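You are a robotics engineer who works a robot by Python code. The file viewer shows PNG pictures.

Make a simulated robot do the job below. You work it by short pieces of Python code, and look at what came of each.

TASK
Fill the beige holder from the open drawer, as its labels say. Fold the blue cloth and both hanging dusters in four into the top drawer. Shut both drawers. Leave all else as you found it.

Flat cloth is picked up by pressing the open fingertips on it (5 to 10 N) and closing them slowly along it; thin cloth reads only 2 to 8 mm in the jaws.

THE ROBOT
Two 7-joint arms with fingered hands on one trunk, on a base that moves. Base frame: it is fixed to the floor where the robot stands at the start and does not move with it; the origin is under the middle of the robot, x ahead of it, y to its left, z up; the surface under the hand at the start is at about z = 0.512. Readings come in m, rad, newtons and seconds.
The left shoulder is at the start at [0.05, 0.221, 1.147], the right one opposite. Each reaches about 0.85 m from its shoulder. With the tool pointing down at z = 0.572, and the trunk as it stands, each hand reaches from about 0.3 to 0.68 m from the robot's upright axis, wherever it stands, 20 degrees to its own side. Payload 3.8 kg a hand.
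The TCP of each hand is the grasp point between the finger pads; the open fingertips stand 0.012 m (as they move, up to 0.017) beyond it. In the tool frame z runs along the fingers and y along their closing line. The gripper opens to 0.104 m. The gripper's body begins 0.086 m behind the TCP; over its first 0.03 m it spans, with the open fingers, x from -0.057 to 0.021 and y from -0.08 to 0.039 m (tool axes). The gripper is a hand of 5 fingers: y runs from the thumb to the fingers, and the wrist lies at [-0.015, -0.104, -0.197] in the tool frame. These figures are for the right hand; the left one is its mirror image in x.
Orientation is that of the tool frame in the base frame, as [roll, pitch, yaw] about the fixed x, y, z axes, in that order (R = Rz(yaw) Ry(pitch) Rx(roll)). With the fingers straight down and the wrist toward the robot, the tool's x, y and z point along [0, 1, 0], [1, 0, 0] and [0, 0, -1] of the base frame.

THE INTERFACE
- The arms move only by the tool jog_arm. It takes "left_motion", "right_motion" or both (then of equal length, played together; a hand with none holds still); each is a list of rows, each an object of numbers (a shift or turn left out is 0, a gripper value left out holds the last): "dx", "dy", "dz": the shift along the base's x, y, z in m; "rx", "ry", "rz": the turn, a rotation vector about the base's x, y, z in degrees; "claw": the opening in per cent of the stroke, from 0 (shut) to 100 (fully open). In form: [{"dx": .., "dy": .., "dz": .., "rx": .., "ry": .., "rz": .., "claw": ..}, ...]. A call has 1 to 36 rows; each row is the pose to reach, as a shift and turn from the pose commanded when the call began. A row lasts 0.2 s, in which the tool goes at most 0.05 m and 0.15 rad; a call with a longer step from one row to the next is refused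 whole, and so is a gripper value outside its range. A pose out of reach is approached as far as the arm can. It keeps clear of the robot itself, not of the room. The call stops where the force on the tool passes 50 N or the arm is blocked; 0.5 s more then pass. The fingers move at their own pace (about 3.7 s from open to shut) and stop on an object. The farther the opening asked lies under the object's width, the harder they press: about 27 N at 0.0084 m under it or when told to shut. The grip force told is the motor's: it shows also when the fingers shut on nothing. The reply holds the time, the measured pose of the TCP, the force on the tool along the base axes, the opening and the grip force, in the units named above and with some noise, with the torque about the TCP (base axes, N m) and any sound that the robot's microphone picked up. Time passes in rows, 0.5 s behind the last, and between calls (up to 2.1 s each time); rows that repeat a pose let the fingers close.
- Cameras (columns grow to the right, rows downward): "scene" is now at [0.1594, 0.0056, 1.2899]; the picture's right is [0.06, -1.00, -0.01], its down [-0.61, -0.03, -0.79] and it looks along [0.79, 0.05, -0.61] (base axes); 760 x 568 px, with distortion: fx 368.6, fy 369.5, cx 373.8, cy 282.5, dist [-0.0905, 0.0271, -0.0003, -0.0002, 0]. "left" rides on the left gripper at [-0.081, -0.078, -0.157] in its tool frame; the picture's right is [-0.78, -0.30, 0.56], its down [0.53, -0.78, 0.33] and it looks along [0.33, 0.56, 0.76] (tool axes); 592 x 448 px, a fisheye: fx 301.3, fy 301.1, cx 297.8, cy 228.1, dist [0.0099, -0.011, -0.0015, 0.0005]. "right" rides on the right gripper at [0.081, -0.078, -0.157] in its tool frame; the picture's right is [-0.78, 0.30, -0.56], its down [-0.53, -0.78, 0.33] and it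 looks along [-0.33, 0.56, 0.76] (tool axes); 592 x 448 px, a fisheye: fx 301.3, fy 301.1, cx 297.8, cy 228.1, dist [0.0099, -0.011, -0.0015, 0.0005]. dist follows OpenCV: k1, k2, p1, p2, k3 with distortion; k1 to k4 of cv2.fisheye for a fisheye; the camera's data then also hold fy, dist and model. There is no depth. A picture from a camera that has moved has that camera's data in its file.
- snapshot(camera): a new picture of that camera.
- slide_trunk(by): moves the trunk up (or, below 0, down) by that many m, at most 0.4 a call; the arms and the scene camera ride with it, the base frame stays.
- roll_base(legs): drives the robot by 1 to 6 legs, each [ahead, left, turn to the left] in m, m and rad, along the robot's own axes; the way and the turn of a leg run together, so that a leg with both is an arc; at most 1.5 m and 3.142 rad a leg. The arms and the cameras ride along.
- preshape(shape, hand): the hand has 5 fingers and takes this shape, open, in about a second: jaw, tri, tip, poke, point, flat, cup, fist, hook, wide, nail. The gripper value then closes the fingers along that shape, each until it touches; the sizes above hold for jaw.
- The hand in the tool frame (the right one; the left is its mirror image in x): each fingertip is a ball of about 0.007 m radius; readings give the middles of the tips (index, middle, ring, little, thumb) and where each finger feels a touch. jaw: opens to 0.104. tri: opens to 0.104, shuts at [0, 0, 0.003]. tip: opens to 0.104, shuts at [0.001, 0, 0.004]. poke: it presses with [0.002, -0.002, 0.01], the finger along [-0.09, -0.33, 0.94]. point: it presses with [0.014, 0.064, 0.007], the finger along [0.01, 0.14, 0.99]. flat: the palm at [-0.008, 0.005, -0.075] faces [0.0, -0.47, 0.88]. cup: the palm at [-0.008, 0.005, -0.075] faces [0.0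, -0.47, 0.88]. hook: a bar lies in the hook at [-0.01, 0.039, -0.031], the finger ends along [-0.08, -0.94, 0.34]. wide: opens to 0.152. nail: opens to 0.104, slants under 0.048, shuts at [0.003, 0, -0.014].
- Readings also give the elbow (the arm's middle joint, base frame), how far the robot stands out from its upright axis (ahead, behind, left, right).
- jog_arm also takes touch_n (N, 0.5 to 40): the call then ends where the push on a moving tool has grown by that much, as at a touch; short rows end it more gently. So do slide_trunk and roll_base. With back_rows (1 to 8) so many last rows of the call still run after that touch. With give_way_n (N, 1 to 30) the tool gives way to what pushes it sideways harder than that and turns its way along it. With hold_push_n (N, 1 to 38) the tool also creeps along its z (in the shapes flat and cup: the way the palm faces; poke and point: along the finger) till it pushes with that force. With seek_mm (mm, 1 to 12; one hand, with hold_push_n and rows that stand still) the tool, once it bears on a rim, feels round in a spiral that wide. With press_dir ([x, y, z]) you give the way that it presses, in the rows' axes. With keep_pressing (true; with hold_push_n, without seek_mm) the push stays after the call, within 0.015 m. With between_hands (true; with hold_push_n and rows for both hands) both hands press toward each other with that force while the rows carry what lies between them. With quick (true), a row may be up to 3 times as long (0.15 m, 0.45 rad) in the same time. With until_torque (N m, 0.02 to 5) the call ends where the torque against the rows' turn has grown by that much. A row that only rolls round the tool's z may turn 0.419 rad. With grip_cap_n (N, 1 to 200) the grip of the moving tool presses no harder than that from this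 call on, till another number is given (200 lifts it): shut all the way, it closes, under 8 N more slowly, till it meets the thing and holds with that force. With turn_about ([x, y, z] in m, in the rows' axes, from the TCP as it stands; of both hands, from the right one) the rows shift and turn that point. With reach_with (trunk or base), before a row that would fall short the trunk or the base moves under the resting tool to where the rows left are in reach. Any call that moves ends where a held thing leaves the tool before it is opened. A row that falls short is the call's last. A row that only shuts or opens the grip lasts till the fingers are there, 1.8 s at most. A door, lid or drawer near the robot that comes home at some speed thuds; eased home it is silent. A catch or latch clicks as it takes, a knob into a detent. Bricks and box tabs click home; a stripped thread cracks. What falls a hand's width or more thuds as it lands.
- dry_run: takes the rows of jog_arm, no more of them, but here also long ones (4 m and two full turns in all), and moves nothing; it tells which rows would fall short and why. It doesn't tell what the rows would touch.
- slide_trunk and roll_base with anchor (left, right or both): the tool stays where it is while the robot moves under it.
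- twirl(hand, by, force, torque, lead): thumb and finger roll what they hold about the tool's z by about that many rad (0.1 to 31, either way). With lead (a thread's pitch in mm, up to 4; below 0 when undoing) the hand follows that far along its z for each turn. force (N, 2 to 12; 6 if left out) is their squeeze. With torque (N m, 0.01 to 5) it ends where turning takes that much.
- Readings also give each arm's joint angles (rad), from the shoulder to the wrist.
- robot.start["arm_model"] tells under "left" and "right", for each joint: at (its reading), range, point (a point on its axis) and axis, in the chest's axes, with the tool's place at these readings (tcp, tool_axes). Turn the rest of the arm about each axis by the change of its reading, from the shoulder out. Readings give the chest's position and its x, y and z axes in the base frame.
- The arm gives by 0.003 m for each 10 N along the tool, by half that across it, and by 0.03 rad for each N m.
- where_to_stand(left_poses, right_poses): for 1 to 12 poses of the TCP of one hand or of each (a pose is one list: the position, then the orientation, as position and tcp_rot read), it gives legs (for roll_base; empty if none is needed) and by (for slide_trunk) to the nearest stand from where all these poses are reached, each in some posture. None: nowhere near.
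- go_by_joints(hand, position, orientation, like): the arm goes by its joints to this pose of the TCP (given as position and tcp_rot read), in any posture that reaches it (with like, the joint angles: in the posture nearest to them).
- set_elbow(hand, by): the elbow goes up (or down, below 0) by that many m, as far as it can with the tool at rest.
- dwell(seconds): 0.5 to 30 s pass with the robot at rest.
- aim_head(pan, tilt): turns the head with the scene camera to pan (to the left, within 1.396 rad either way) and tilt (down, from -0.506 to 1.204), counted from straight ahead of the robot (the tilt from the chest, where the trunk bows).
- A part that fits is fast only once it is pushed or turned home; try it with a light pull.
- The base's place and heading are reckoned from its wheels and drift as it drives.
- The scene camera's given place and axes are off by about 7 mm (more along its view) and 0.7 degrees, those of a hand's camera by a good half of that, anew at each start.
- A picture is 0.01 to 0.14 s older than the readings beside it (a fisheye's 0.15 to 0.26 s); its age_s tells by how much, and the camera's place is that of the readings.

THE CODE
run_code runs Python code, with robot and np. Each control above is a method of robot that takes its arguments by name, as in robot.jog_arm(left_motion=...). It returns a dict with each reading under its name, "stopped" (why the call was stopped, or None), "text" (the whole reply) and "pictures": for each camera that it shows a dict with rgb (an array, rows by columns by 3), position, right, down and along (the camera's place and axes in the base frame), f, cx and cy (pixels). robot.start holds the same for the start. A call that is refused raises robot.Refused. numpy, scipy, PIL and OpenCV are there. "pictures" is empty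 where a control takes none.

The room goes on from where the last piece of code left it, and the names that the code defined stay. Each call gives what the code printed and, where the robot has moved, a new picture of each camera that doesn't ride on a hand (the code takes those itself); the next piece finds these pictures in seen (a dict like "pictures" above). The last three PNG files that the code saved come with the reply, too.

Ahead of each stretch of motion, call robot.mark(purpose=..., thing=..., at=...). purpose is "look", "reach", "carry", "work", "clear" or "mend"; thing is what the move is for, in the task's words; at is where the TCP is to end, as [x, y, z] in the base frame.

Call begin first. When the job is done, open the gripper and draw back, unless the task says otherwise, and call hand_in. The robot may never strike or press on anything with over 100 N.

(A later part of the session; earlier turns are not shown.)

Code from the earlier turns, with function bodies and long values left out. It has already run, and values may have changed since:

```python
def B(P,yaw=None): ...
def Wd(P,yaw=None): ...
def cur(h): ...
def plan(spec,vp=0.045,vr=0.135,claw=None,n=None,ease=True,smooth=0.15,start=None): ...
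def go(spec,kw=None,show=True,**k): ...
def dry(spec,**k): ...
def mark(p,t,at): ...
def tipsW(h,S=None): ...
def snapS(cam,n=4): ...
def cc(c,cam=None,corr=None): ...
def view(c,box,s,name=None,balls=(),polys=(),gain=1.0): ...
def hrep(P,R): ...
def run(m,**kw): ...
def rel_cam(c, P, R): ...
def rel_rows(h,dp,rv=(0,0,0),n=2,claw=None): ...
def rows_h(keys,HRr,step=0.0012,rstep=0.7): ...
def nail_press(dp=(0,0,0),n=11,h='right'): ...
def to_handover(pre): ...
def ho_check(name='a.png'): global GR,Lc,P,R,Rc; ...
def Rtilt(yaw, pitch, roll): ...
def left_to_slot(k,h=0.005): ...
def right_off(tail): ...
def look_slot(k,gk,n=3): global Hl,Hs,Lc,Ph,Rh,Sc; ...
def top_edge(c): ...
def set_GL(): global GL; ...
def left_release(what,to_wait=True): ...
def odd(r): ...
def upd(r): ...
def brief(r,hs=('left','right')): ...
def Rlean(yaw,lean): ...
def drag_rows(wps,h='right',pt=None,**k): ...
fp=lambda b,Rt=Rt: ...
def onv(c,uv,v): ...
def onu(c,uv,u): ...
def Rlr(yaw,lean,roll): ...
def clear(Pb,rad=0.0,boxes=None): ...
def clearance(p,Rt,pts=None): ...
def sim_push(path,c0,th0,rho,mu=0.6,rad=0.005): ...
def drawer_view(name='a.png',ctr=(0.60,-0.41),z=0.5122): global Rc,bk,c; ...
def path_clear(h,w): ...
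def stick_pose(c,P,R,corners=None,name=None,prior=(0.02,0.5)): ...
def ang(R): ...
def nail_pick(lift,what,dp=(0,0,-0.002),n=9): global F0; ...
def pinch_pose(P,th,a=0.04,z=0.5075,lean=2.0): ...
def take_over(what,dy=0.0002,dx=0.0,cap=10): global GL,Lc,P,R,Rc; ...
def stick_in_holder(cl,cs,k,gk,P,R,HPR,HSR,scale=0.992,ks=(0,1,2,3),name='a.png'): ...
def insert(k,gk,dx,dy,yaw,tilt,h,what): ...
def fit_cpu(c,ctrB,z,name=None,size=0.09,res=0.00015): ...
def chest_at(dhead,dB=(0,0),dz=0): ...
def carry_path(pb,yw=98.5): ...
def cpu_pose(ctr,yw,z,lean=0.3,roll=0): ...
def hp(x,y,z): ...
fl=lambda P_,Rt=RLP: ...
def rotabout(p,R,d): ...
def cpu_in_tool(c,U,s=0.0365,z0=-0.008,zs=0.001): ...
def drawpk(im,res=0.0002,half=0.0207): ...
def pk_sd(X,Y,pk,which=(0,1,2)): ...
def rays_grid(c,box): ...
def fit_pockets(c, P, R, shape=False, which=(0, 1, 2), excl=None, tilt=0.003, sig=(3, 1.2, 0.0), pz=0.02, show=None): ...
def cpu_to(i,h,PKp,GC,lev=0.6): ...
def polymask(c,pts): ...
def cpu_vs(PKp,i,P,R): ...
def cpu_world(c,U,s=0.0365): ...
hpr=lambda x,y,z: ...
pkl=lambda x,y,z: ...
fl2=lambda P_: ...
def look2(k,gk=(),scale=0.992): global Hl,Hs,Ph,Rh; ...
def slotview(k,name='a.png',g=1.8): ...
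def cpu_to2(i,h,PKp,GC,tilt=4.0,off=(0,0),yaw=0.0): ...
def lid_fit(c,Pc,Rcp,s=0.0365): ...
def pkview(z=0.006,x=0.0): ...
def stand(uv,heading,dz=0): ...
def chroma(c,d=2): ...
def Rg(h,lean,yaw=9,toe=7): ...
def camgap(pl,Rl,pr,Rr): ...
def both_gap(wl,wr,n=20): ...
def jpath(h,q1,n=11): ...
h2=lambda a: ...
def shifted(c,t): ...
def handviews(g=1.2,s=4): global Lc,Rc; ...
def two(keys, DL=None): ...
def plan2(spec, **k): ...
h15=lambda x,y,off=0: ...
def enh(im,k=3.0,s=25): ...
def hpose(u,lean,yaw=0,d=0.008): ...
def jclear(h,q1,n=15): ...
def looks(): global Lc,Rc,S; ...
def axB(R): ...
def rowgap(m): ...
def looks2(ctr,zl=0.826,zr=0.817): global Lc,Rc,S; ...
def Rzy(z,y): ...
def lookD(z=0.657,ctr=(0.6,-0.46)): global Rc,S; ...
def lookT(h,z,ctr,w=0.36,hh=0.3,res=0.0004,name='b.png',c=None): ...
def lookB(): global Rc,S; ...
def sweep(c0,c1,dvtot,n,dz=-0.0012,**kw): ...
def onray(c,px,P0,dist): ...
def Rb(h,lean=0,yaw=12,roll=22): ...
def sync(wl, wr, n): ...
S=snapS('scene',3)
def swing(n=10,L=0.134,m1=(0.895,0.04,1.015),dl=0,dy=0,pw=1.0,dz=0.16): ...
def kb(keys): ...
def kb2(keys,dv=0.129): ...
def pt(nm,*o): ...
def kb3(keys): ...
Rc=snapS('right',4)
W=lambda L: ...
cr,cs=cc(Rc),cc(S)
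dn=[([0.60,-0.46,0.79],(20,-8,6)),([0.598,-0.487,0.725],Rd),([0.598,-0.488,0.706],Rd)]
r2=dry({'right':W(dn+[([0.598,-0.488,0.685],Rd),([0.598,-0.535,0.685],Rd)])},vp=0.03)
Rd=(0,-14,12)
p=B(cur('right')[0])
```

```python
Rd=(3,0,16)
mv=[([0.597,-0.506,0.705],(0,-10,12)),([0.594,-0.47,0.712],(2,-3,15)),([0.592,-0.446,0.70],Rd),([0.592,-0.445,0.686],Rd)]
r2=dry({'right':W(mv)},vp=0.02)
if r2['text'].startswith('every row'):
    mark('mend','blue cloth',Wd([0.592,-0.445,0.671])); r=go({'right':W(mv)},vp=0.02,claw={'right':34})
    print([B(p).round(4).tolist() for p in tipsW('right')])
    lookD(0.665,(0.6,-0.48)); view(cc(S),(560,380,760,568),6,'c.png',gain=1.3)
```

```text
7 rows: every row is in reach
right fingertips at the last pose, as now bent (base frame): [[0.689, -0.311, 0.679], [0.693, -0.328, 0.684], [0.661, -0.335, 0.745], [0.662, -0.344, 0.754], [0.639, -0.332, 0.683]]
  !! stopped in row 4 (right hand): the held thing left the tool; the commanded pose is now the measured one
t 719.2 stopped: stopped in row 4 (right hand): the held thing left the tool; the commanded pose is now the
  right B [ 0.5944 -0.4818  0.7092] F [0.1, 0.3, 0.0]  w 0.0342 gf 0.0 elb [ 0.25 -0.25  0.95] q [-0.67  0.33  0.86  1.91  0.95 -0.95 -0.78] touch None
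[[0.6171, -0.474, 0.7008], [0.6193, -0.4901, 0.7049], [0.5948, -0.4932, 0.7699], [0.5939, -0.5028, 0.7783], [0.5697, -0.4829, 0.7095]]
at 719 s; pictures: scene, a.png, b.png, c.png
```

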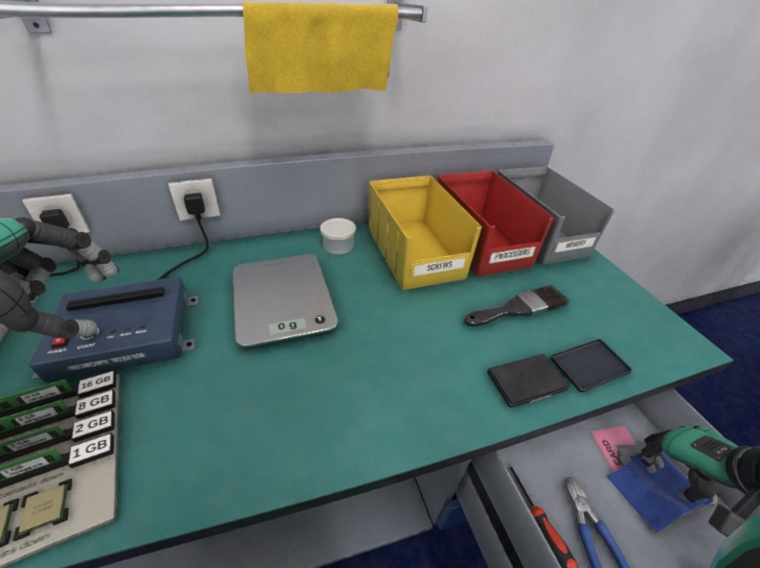

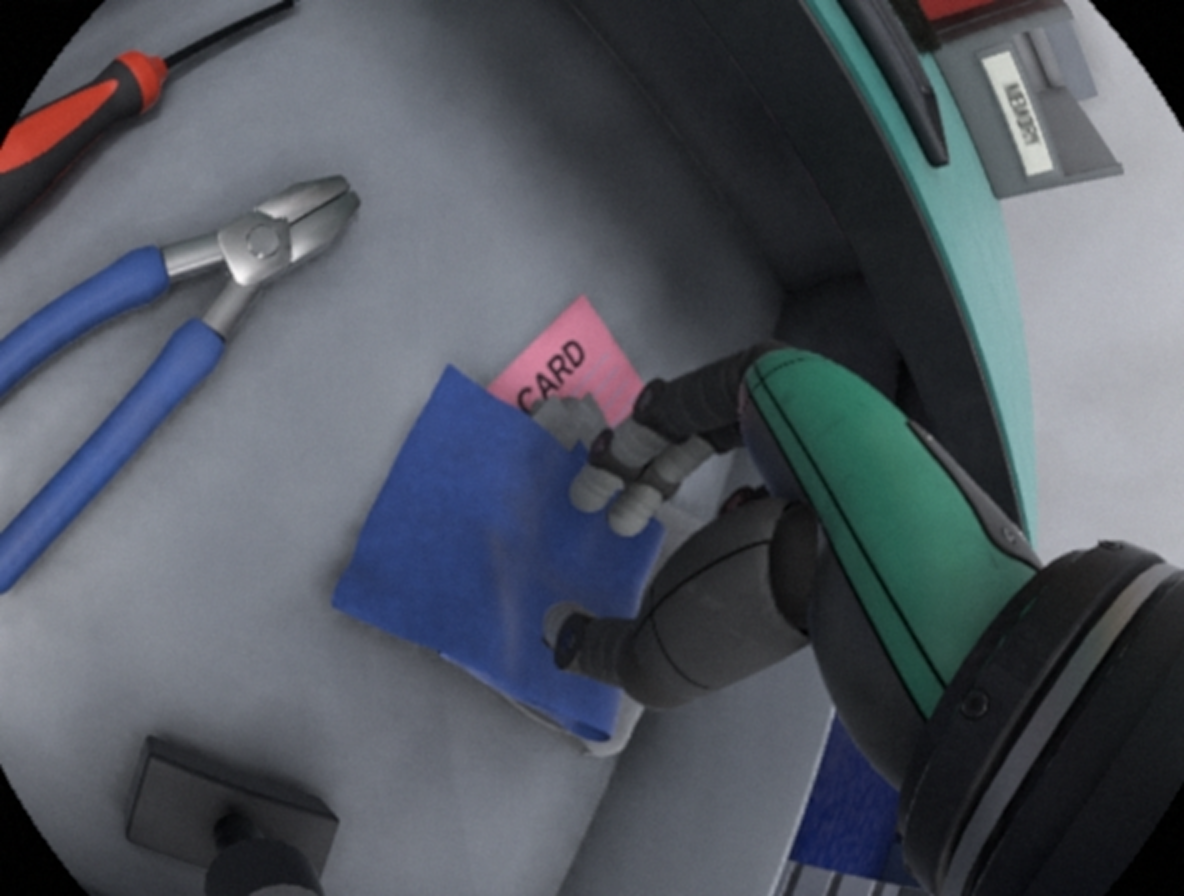

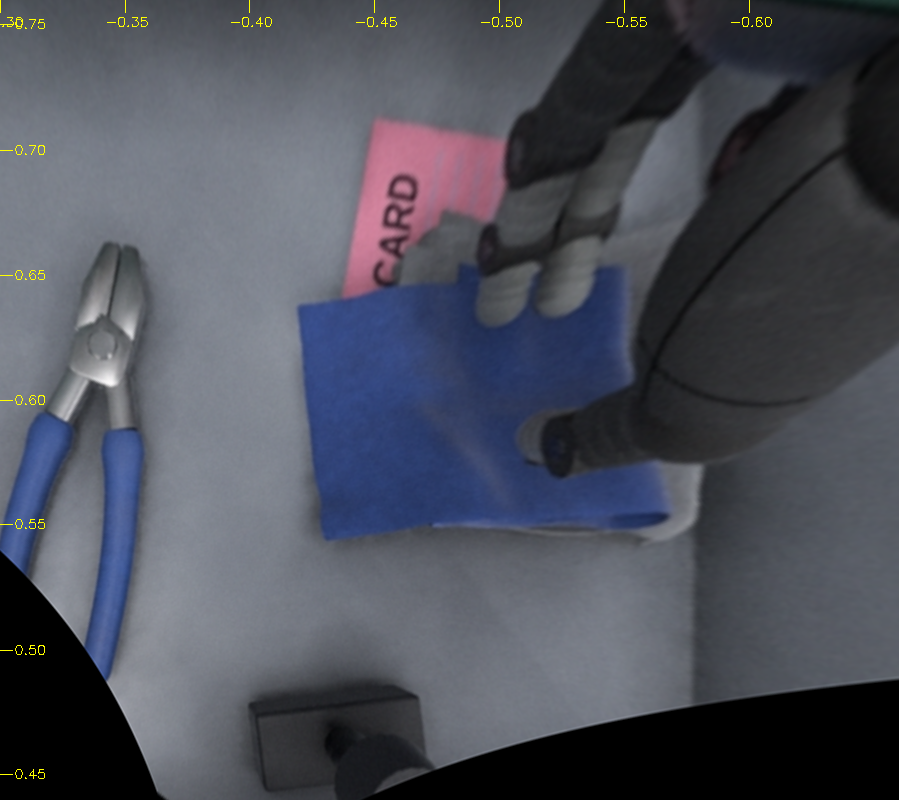

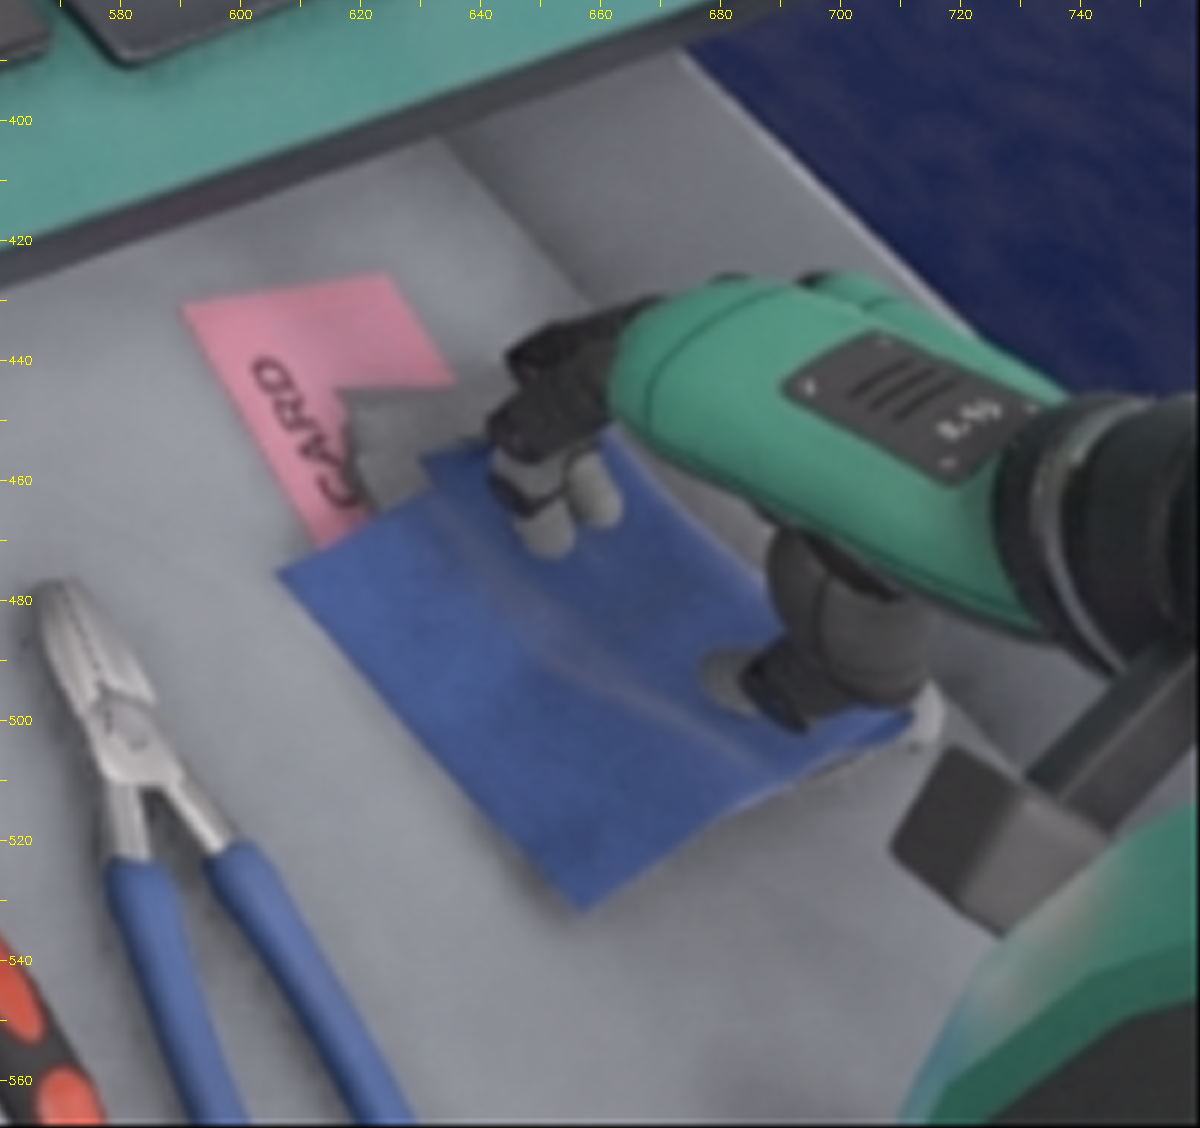

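```python
Rd=(5,0,16)
mv=[([0.592,-0.45,0.708],Rd),([0.591,-0.441,0.695],Rd),([0.591,-0.441,0.682],Rd)]
r=go({'right':W(mv)},vp=0.02)
r=go({'right':W([([0.591,-0.441,0.664],Rd)])},vp=0.004,ease=False,kw=dict(touch_n=3.0))
print([B(p).round(4).tolist() for p in tipsW('right')])
lookD(0.662,(0.6,-0.46))
```

```text
t 720.8 stopped: None
  right B [ 0.5912 -0.441   0.6813] F [0.5, -0.1, 0.1]  w 0.0351 gf 0.0 elb [ 0.23 -0.22  0.96] q [-0.76  0.23  0.76  1.95  1.03 -0.72 -0.94] touch None
  !! stopped in row 5 (right hand): the force on the tool changed by as much as was asked; the commanded pose now lies on the row's line, as far along as the tool got
t 722.4 stopped: stopped in row 5 (right hand): the force on the tool changed by as much as was asked; the 
  right B [ 0.5911 -0.4413  0.6717] F [-0.5, -0.3, 0.7]  w 0.0361 gf 0.1 elb [ 0.23 -0.22  0.96] q [-0.74  0.23  0.75  1.92  1.02 -0.7  -0.95] touch None
[[0.6141, -0.4324, 0.6655], [0.6168, -0.4482, 0.6704], [0.5856, -0.4508, 0.7325], [0.5843, -0.4601, 0.7411], [0.5666, -0.444, 0.6694]]
at 722 s; pictures: scene, a.png, b.png
```

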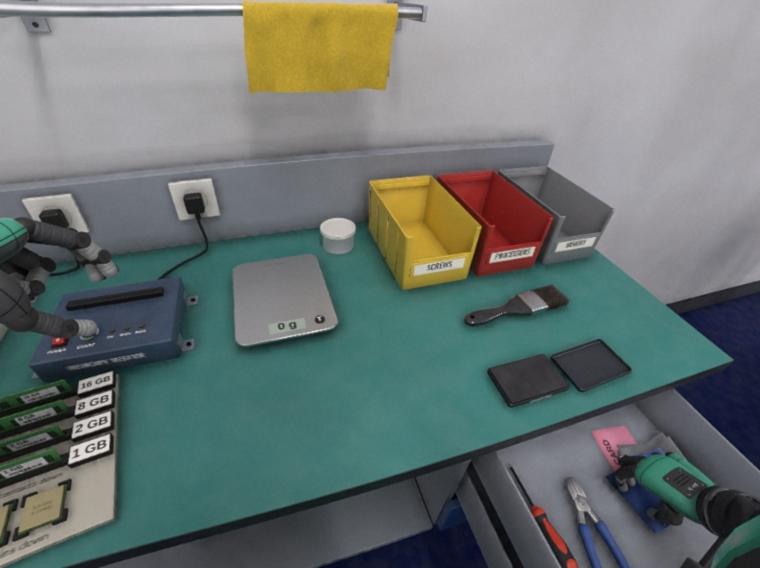

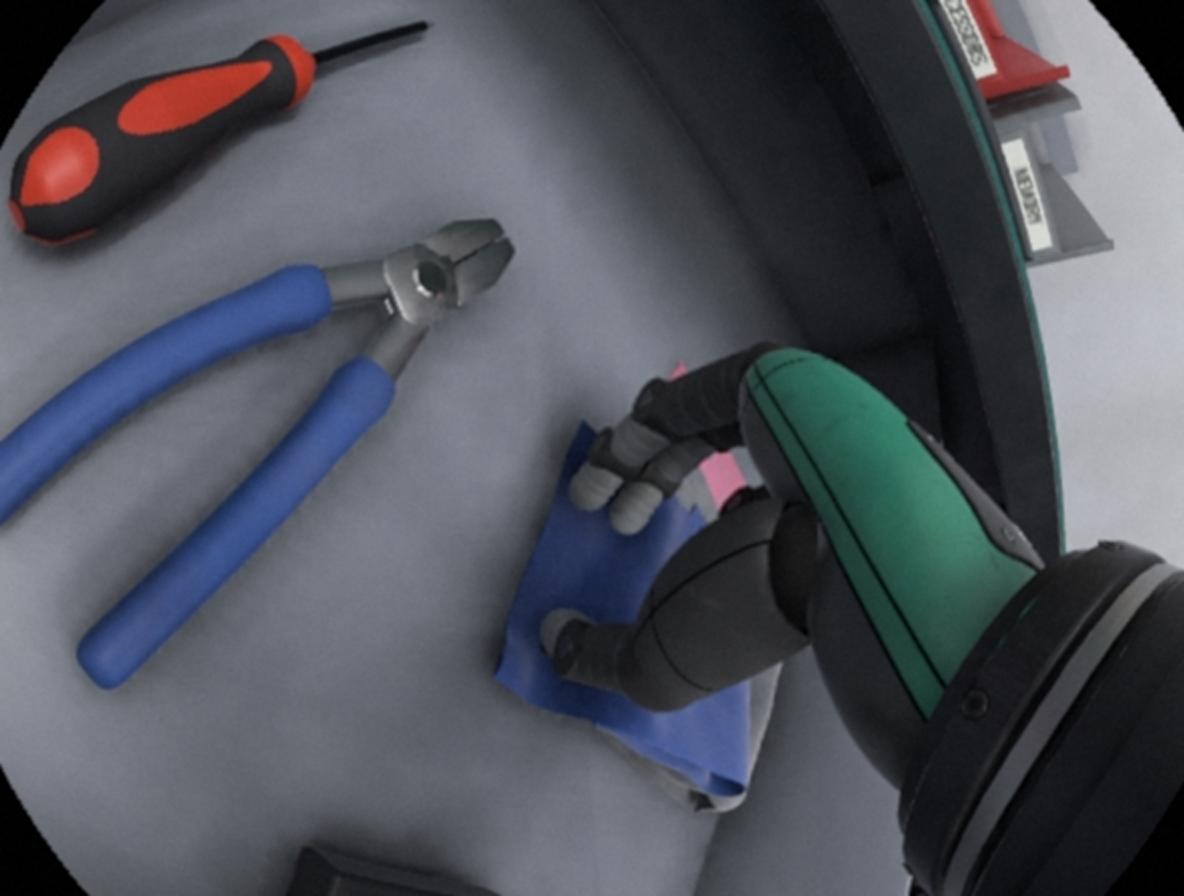

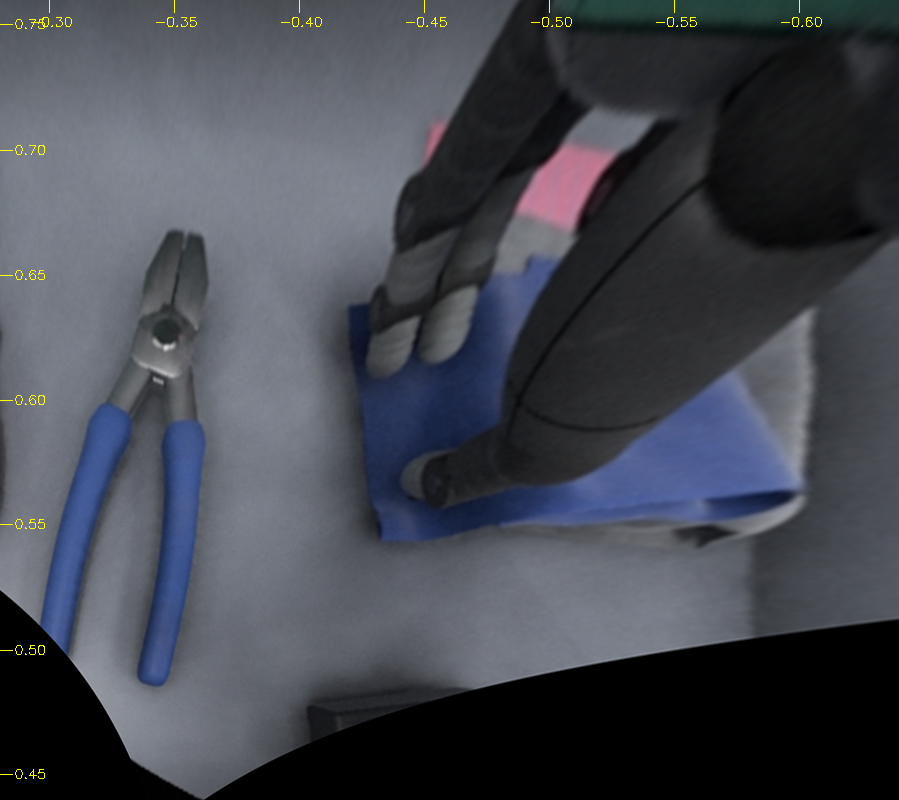

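```python
p=B(cur('right')[0])
m=plan({'right':[(Wd(p+[0,0,-0.0015]),Rlr(5,3.5,16))]},n=2); rows=m['right_motion']
rows+=[dict(rows[-1]) for _ in range(3)]+[dict(rows[-1],claw=c) for c in (30,26,22,18,14,10,6,2,0,0,0)]
r=run({'right_motion':rows},hold_push_n=5,press_dir=[0,0,-1],grip_cap_n=14)
print(r['text'][:300]); Rc=snapS('right',4); view(cc(Rc),(200,170,420,420),5,'a.png',gain=1.6)
```

```text
t 727.0 stopped: None
  right B [ 0.5921 -0.4413  0.67  ] F [0.4, 0.5, 5.2] [-0.31, 0.36, 4.76] w 0.0083 gf 14.1 elb [ 0.23 -0.22  0.96] q [-0.76  0.22  0.75  1.9   1.14 -0.64 -1.05] touch [[0.0126, 0.0101, 0.0108], None, None, None, None]
time: 727.0
left_position: [0.7988, 0.3986, 1.0496]
left_tcp_rot: [2.731, 0.355, 1.431]
left_wrist_force: [-0.3, -0.3, -0.3]
left_mean force: [-0.19, -0.15, -0.29]
left_torque: [0.0, -0.06, 0.04]
left_grip_width: 0.044
left_grip_force: 0.1
left_shape: tri
left_fingertips: [[-0.0087, 0.0298, 0.004],
at 727 s; pictures: scene, a.png
```

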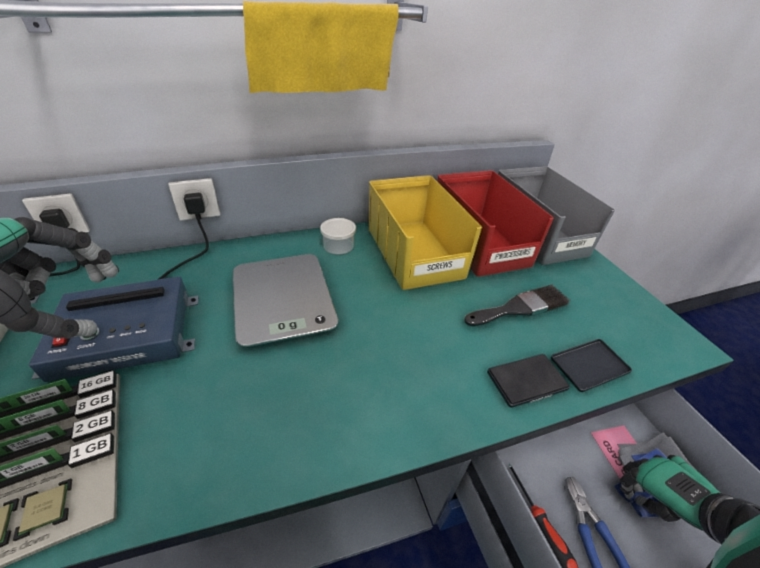

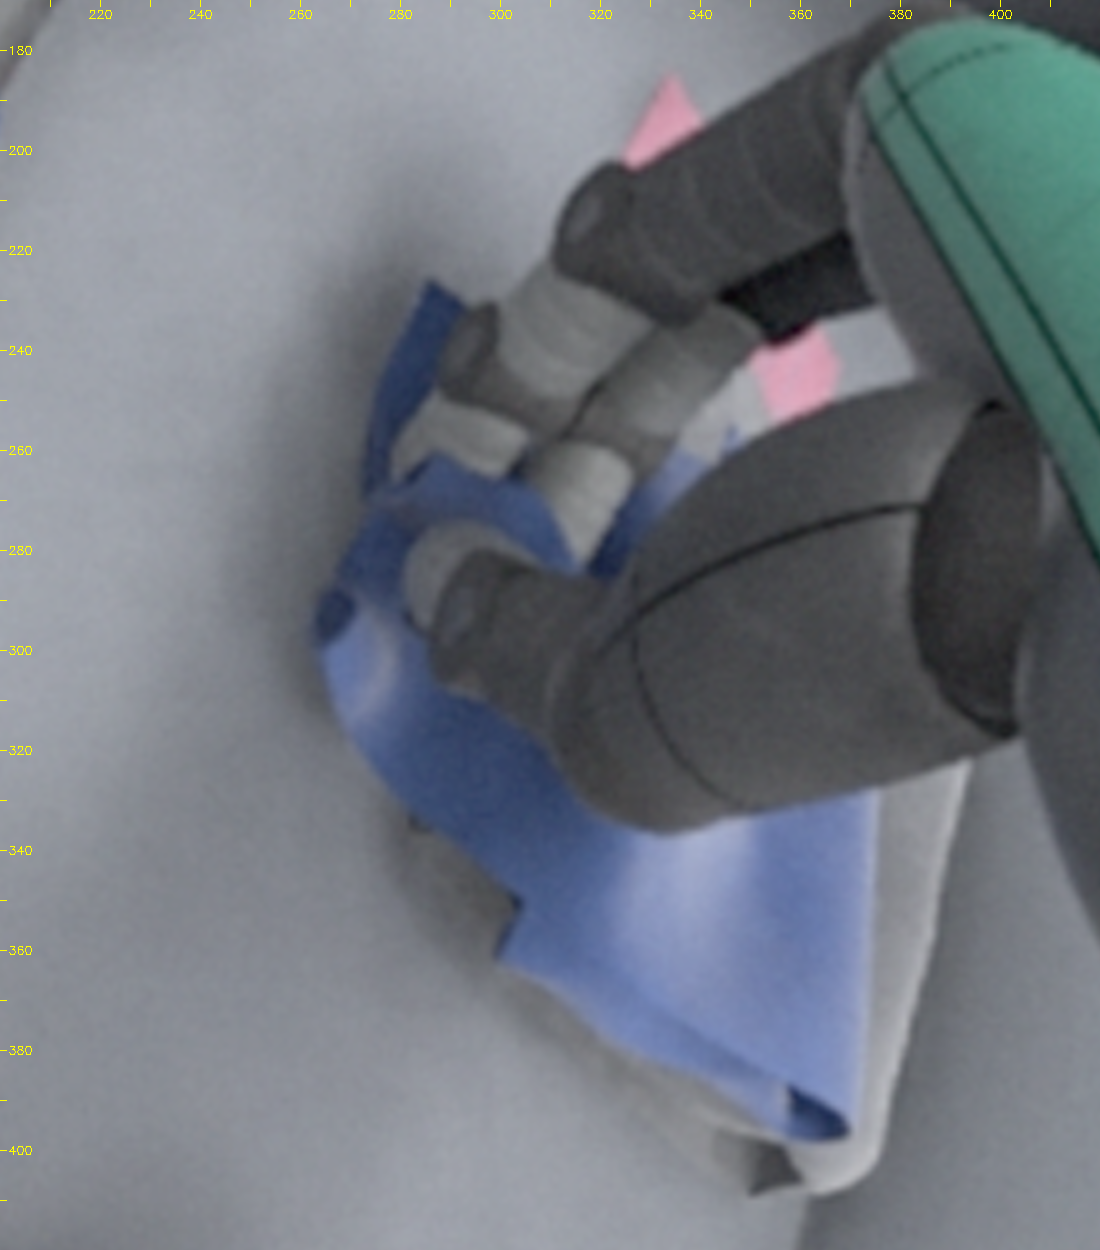

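```python
mv=[([0.592,-0.442,0.695],(5,2,14)),([0.593,-0.46,0.718],(3,-2,12)),([0.594,-0.493,0.716],(0,-4,12))]
r=go({'right':W(mv)},vp=0.012)
lookD(0.685,(0.6,-0.48)); view(cc(Rc),(190,170,420,420),5,'a.png',gain=1.6); view(cc(S),(560,380,760,568),6,'c.png',gain=1.3)
```

```text
t 729.4 stopped: None
  right B [ 0.5932 -0.4926  0.7129] F [-0.1, 0.5, 0.1]  w 0.0078 gf 13.6 elb [ 0.25 -0.27  0.97] q [-0.74  0.39  0.87  1.87  1.07 -0.88 -0.76] touch None
at 729 s; pictures: scene, b.png, a.png, c.png
```

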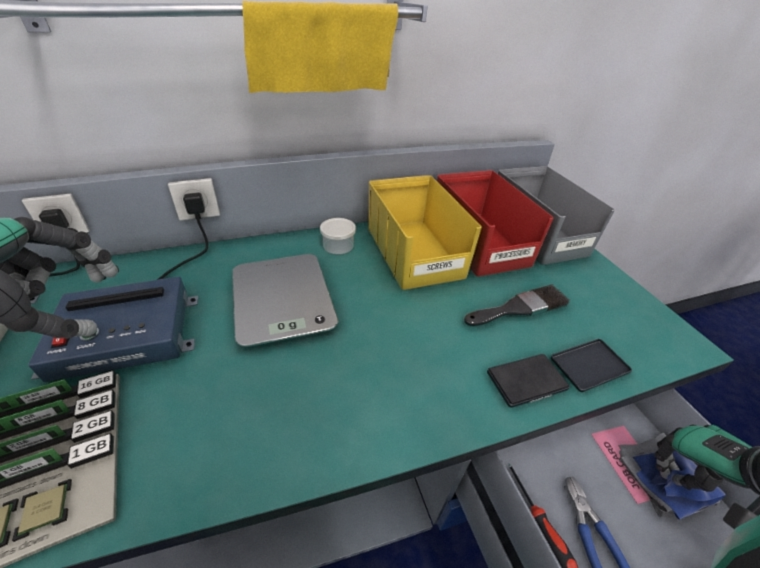

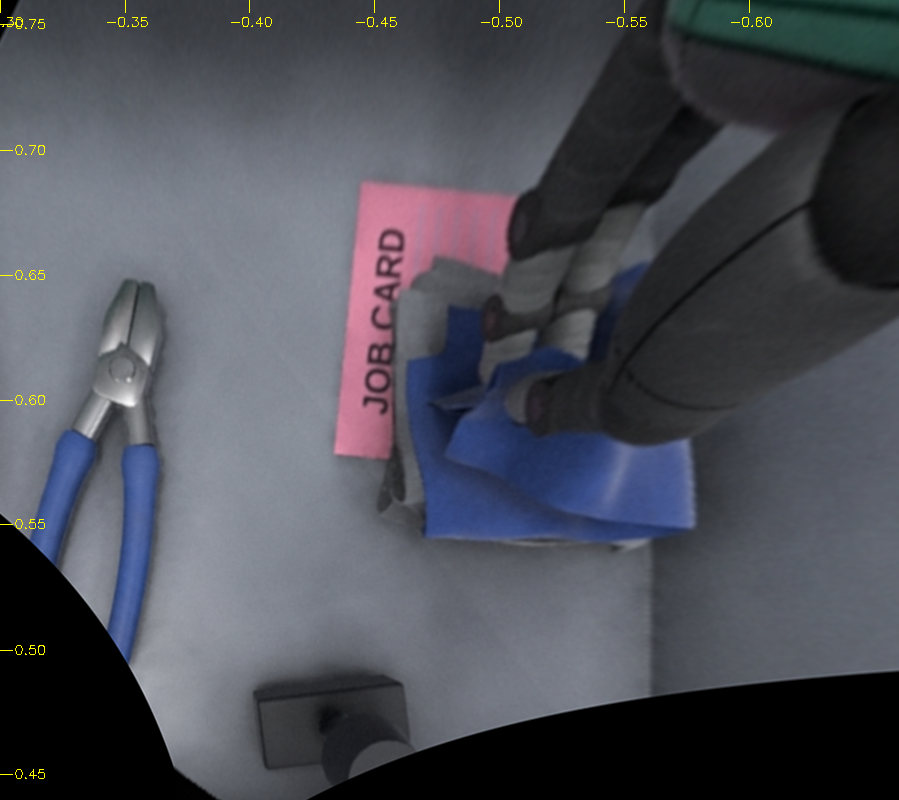

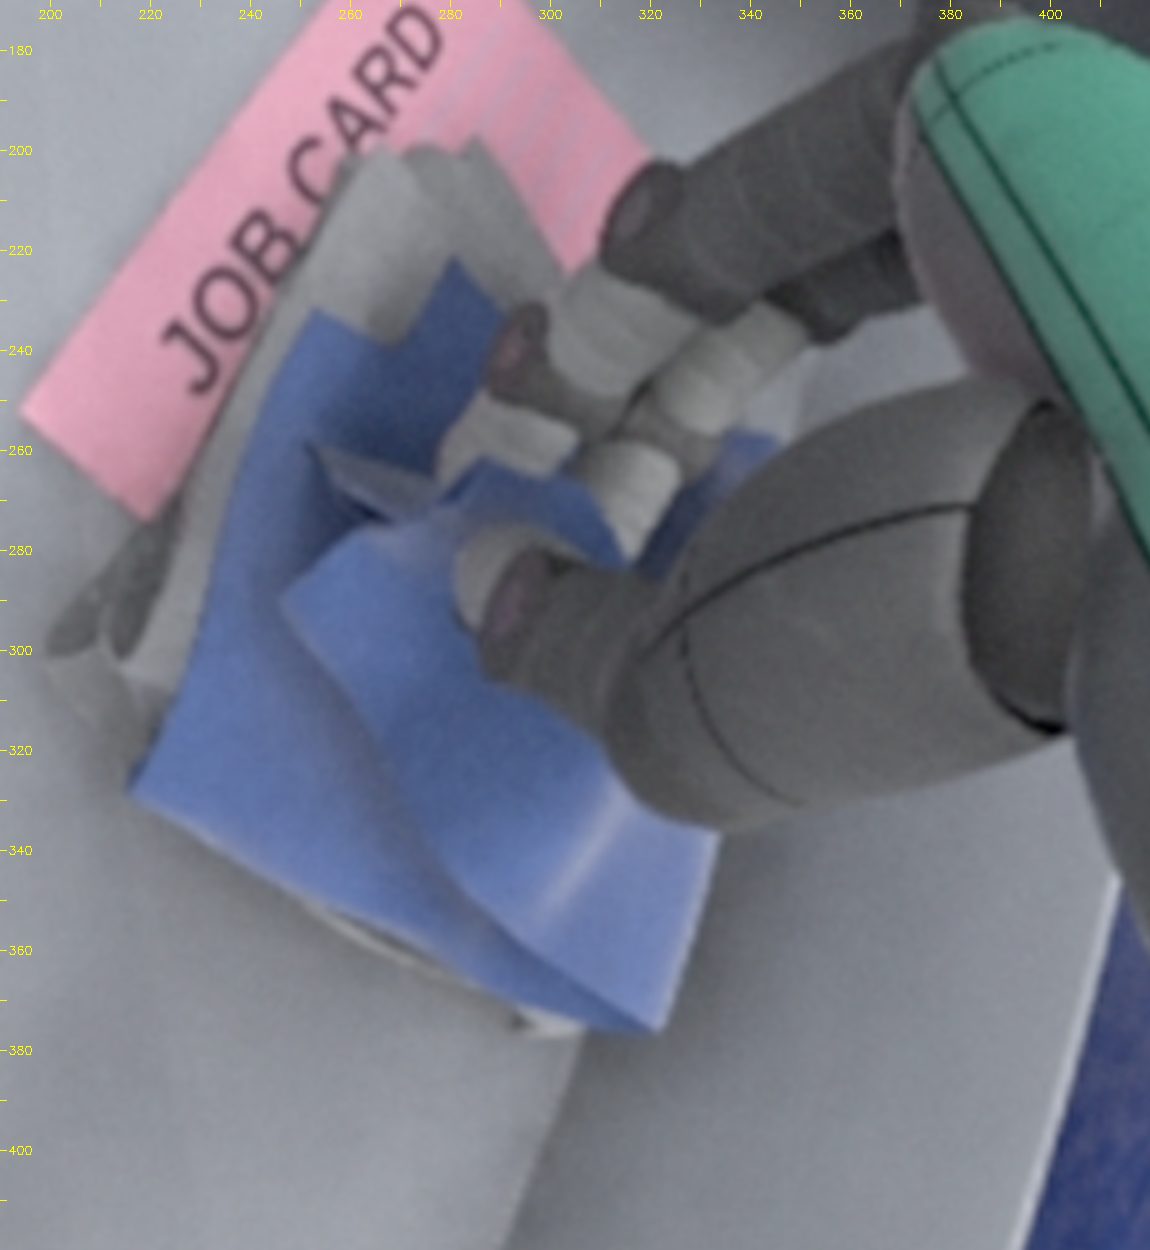

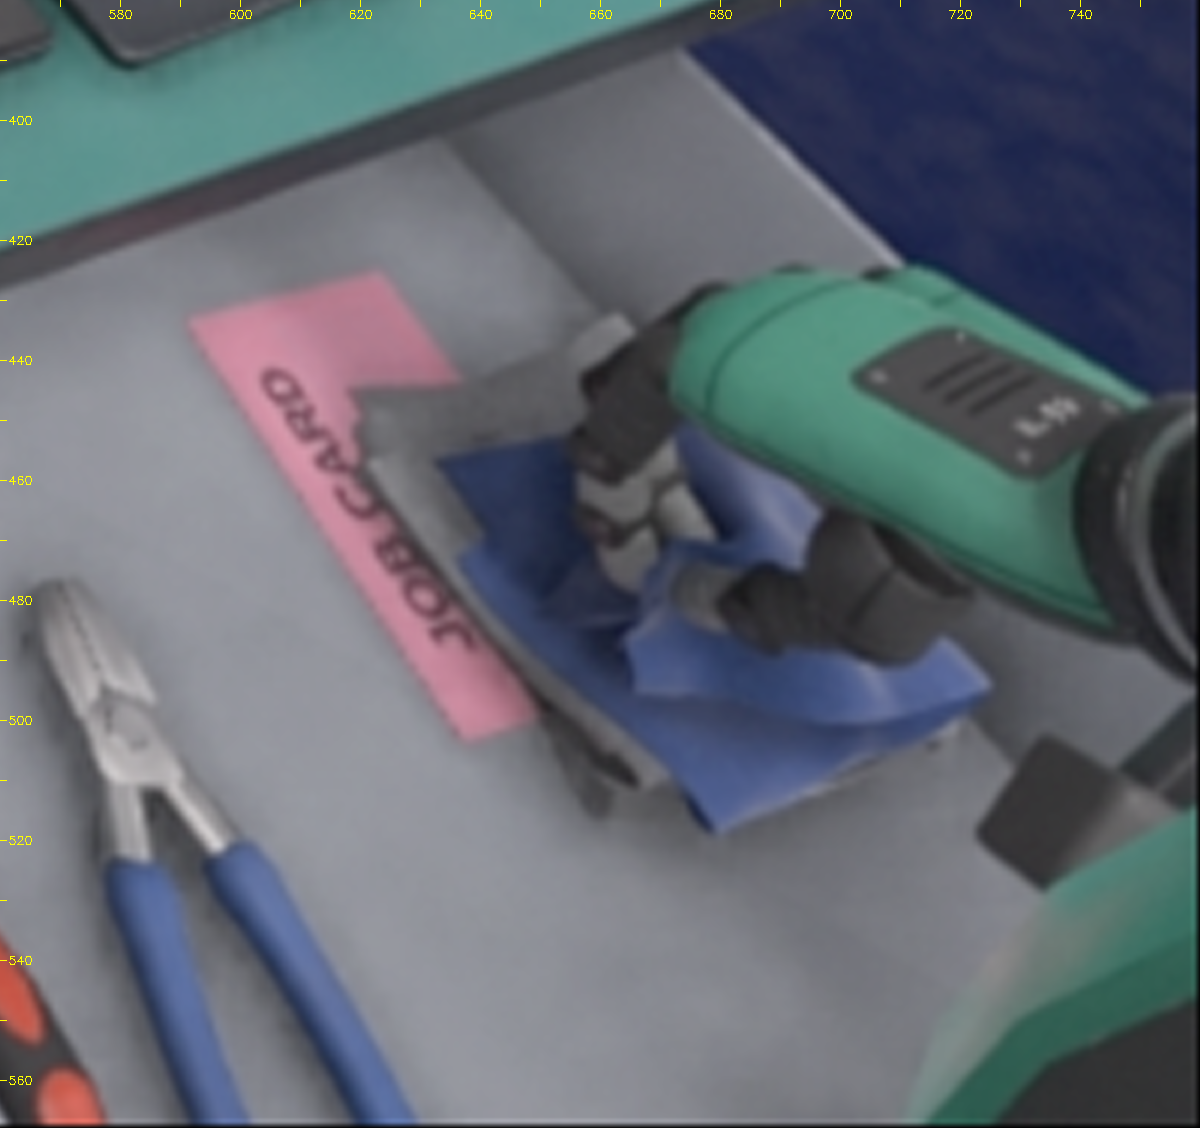

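```python
cr,cs=cc(Rc),cc(S)
for nm,a,b in [('far corner',(251,258.5),(649.5,481.5)),('near corner',(246,290.5),(666,495)),('low near',(216,329),(679,519)),('low far1',(253,231.5),(636,473.5)),('low far2',(281,221),(632.5,456.5)),('nose near',(322,376.5),(725,494.5))]:
    pt(nm,(cr,a),(cs,b))
print([B(p).round(4).tolist() for p in tipsW('right')])
view(cs,(620,440,730,530),12,'a.png',gain=1.7)
```

```text
far corner [ 0.6098 -0.4839  0.6656] [0.0029, 0.0029]
near corner [ 0.5829 -0.4858  0.6753] [0.0025, 0.0025]
low near [ 0.5486 -0.4759  0.6761] [0.0023, 0.0023]
low far1 [ 0.6297 -0.4754  0.6622] [0.0015, 0.0015]
low far2 [ 0.6568 -0.4962  0.659 ] [0.0012, 0.0012]
nose near [ 0.554  -0.6128  0.6534] [0.0011, 0.0011]
[[0.6023, -0.485, 0.7076], [0.6017, -0.5008, 0.7101], [0.5942, -0.5038, 0.7825], [0.5929, -0.5139, 0.7897], [0.5886, -0.4917, 0.7116]]
at 729 s; pictures: a.png
```

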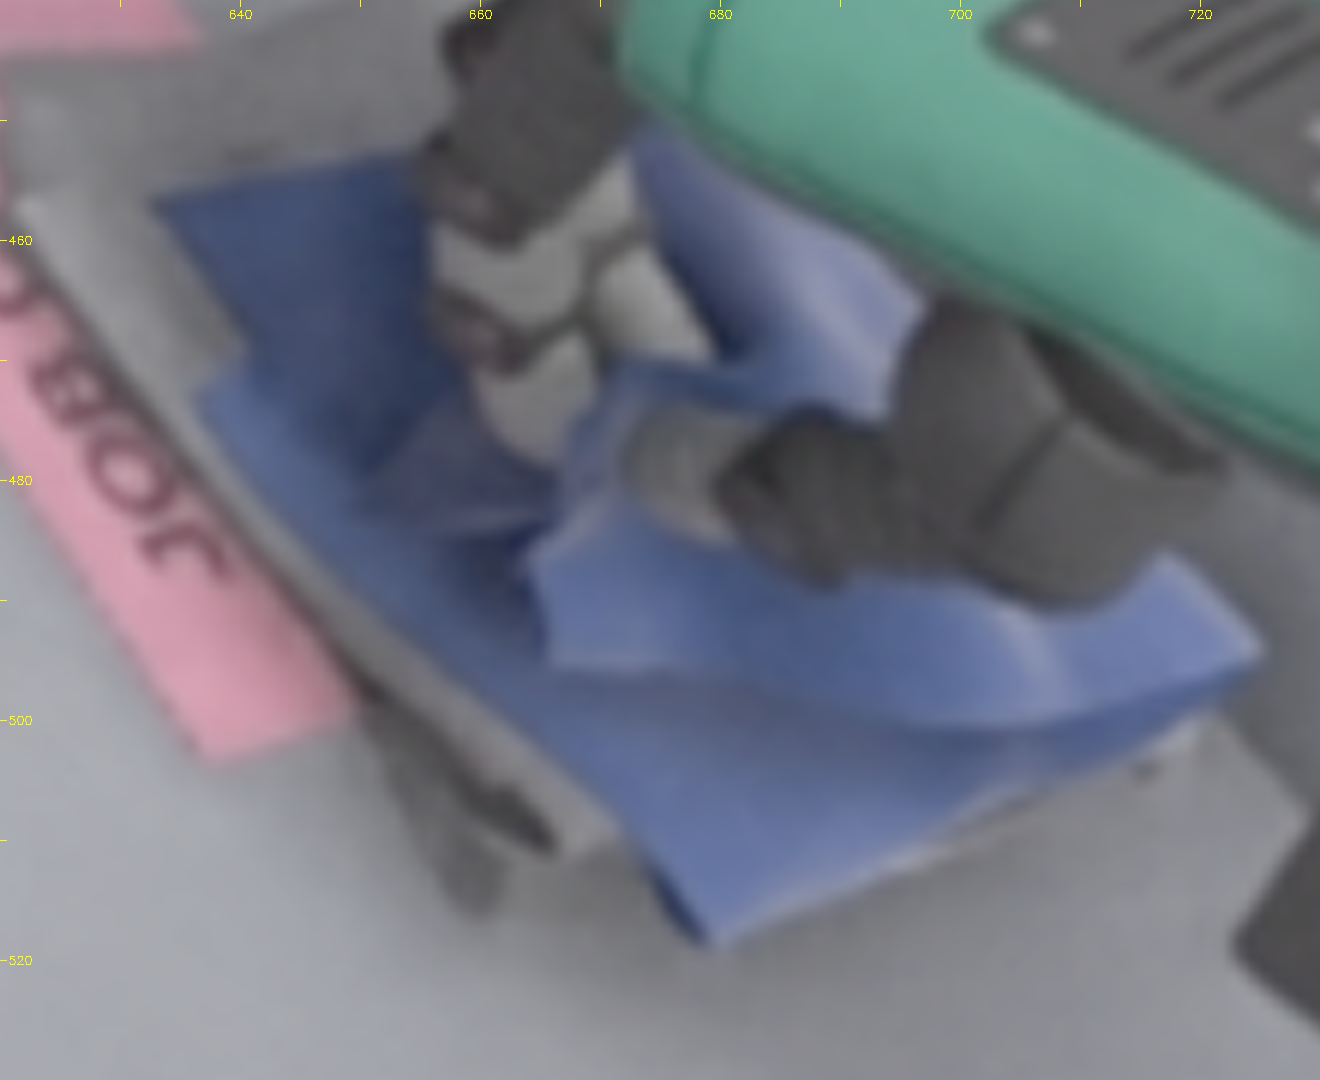

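```python
r=go({'right':W([([0.595,-0.505,0.735],(0,-4,12))])},vp=0.012)
mark('clear','blue cloth',Wd([0.60,-0.48,0.80]))
r=run({'right_motion':[{'claw':44}]})
lookD(0.685,(0.6,-0.48)); view(cc(Rc),(190,170,420,420),5,'a.png',gain=1.6); view(cc(S),(560,380,760,568),6,'c.png',gain=1.3)
```

```text
t 730.5 stopped: None
  right B [ 0.5951 -0.5051  0.7348] F [0.0, 0.2, 0.1]  w 0.0078 gf 13.6 elb [ 0.25 -0.28  0.98] q [-0.75  0.43  0.92  1.88  1.11 -0.92 -0.75] touch None
t 731.9 stopped: None
  right B [ 0.5948 -0.5051  0.7346] F [0.0, 0.1, 0.0] [-0.03, 0.24, -0.06] w 0.0465 gf 0.1 elb [ 0.25 -0.28  0.98] q [-0.75  0.43  0.92  1.88  1.11 -0.92 -0.75] touch None
at 732 s; pictures: scene, b.png, a.png, c.png
```

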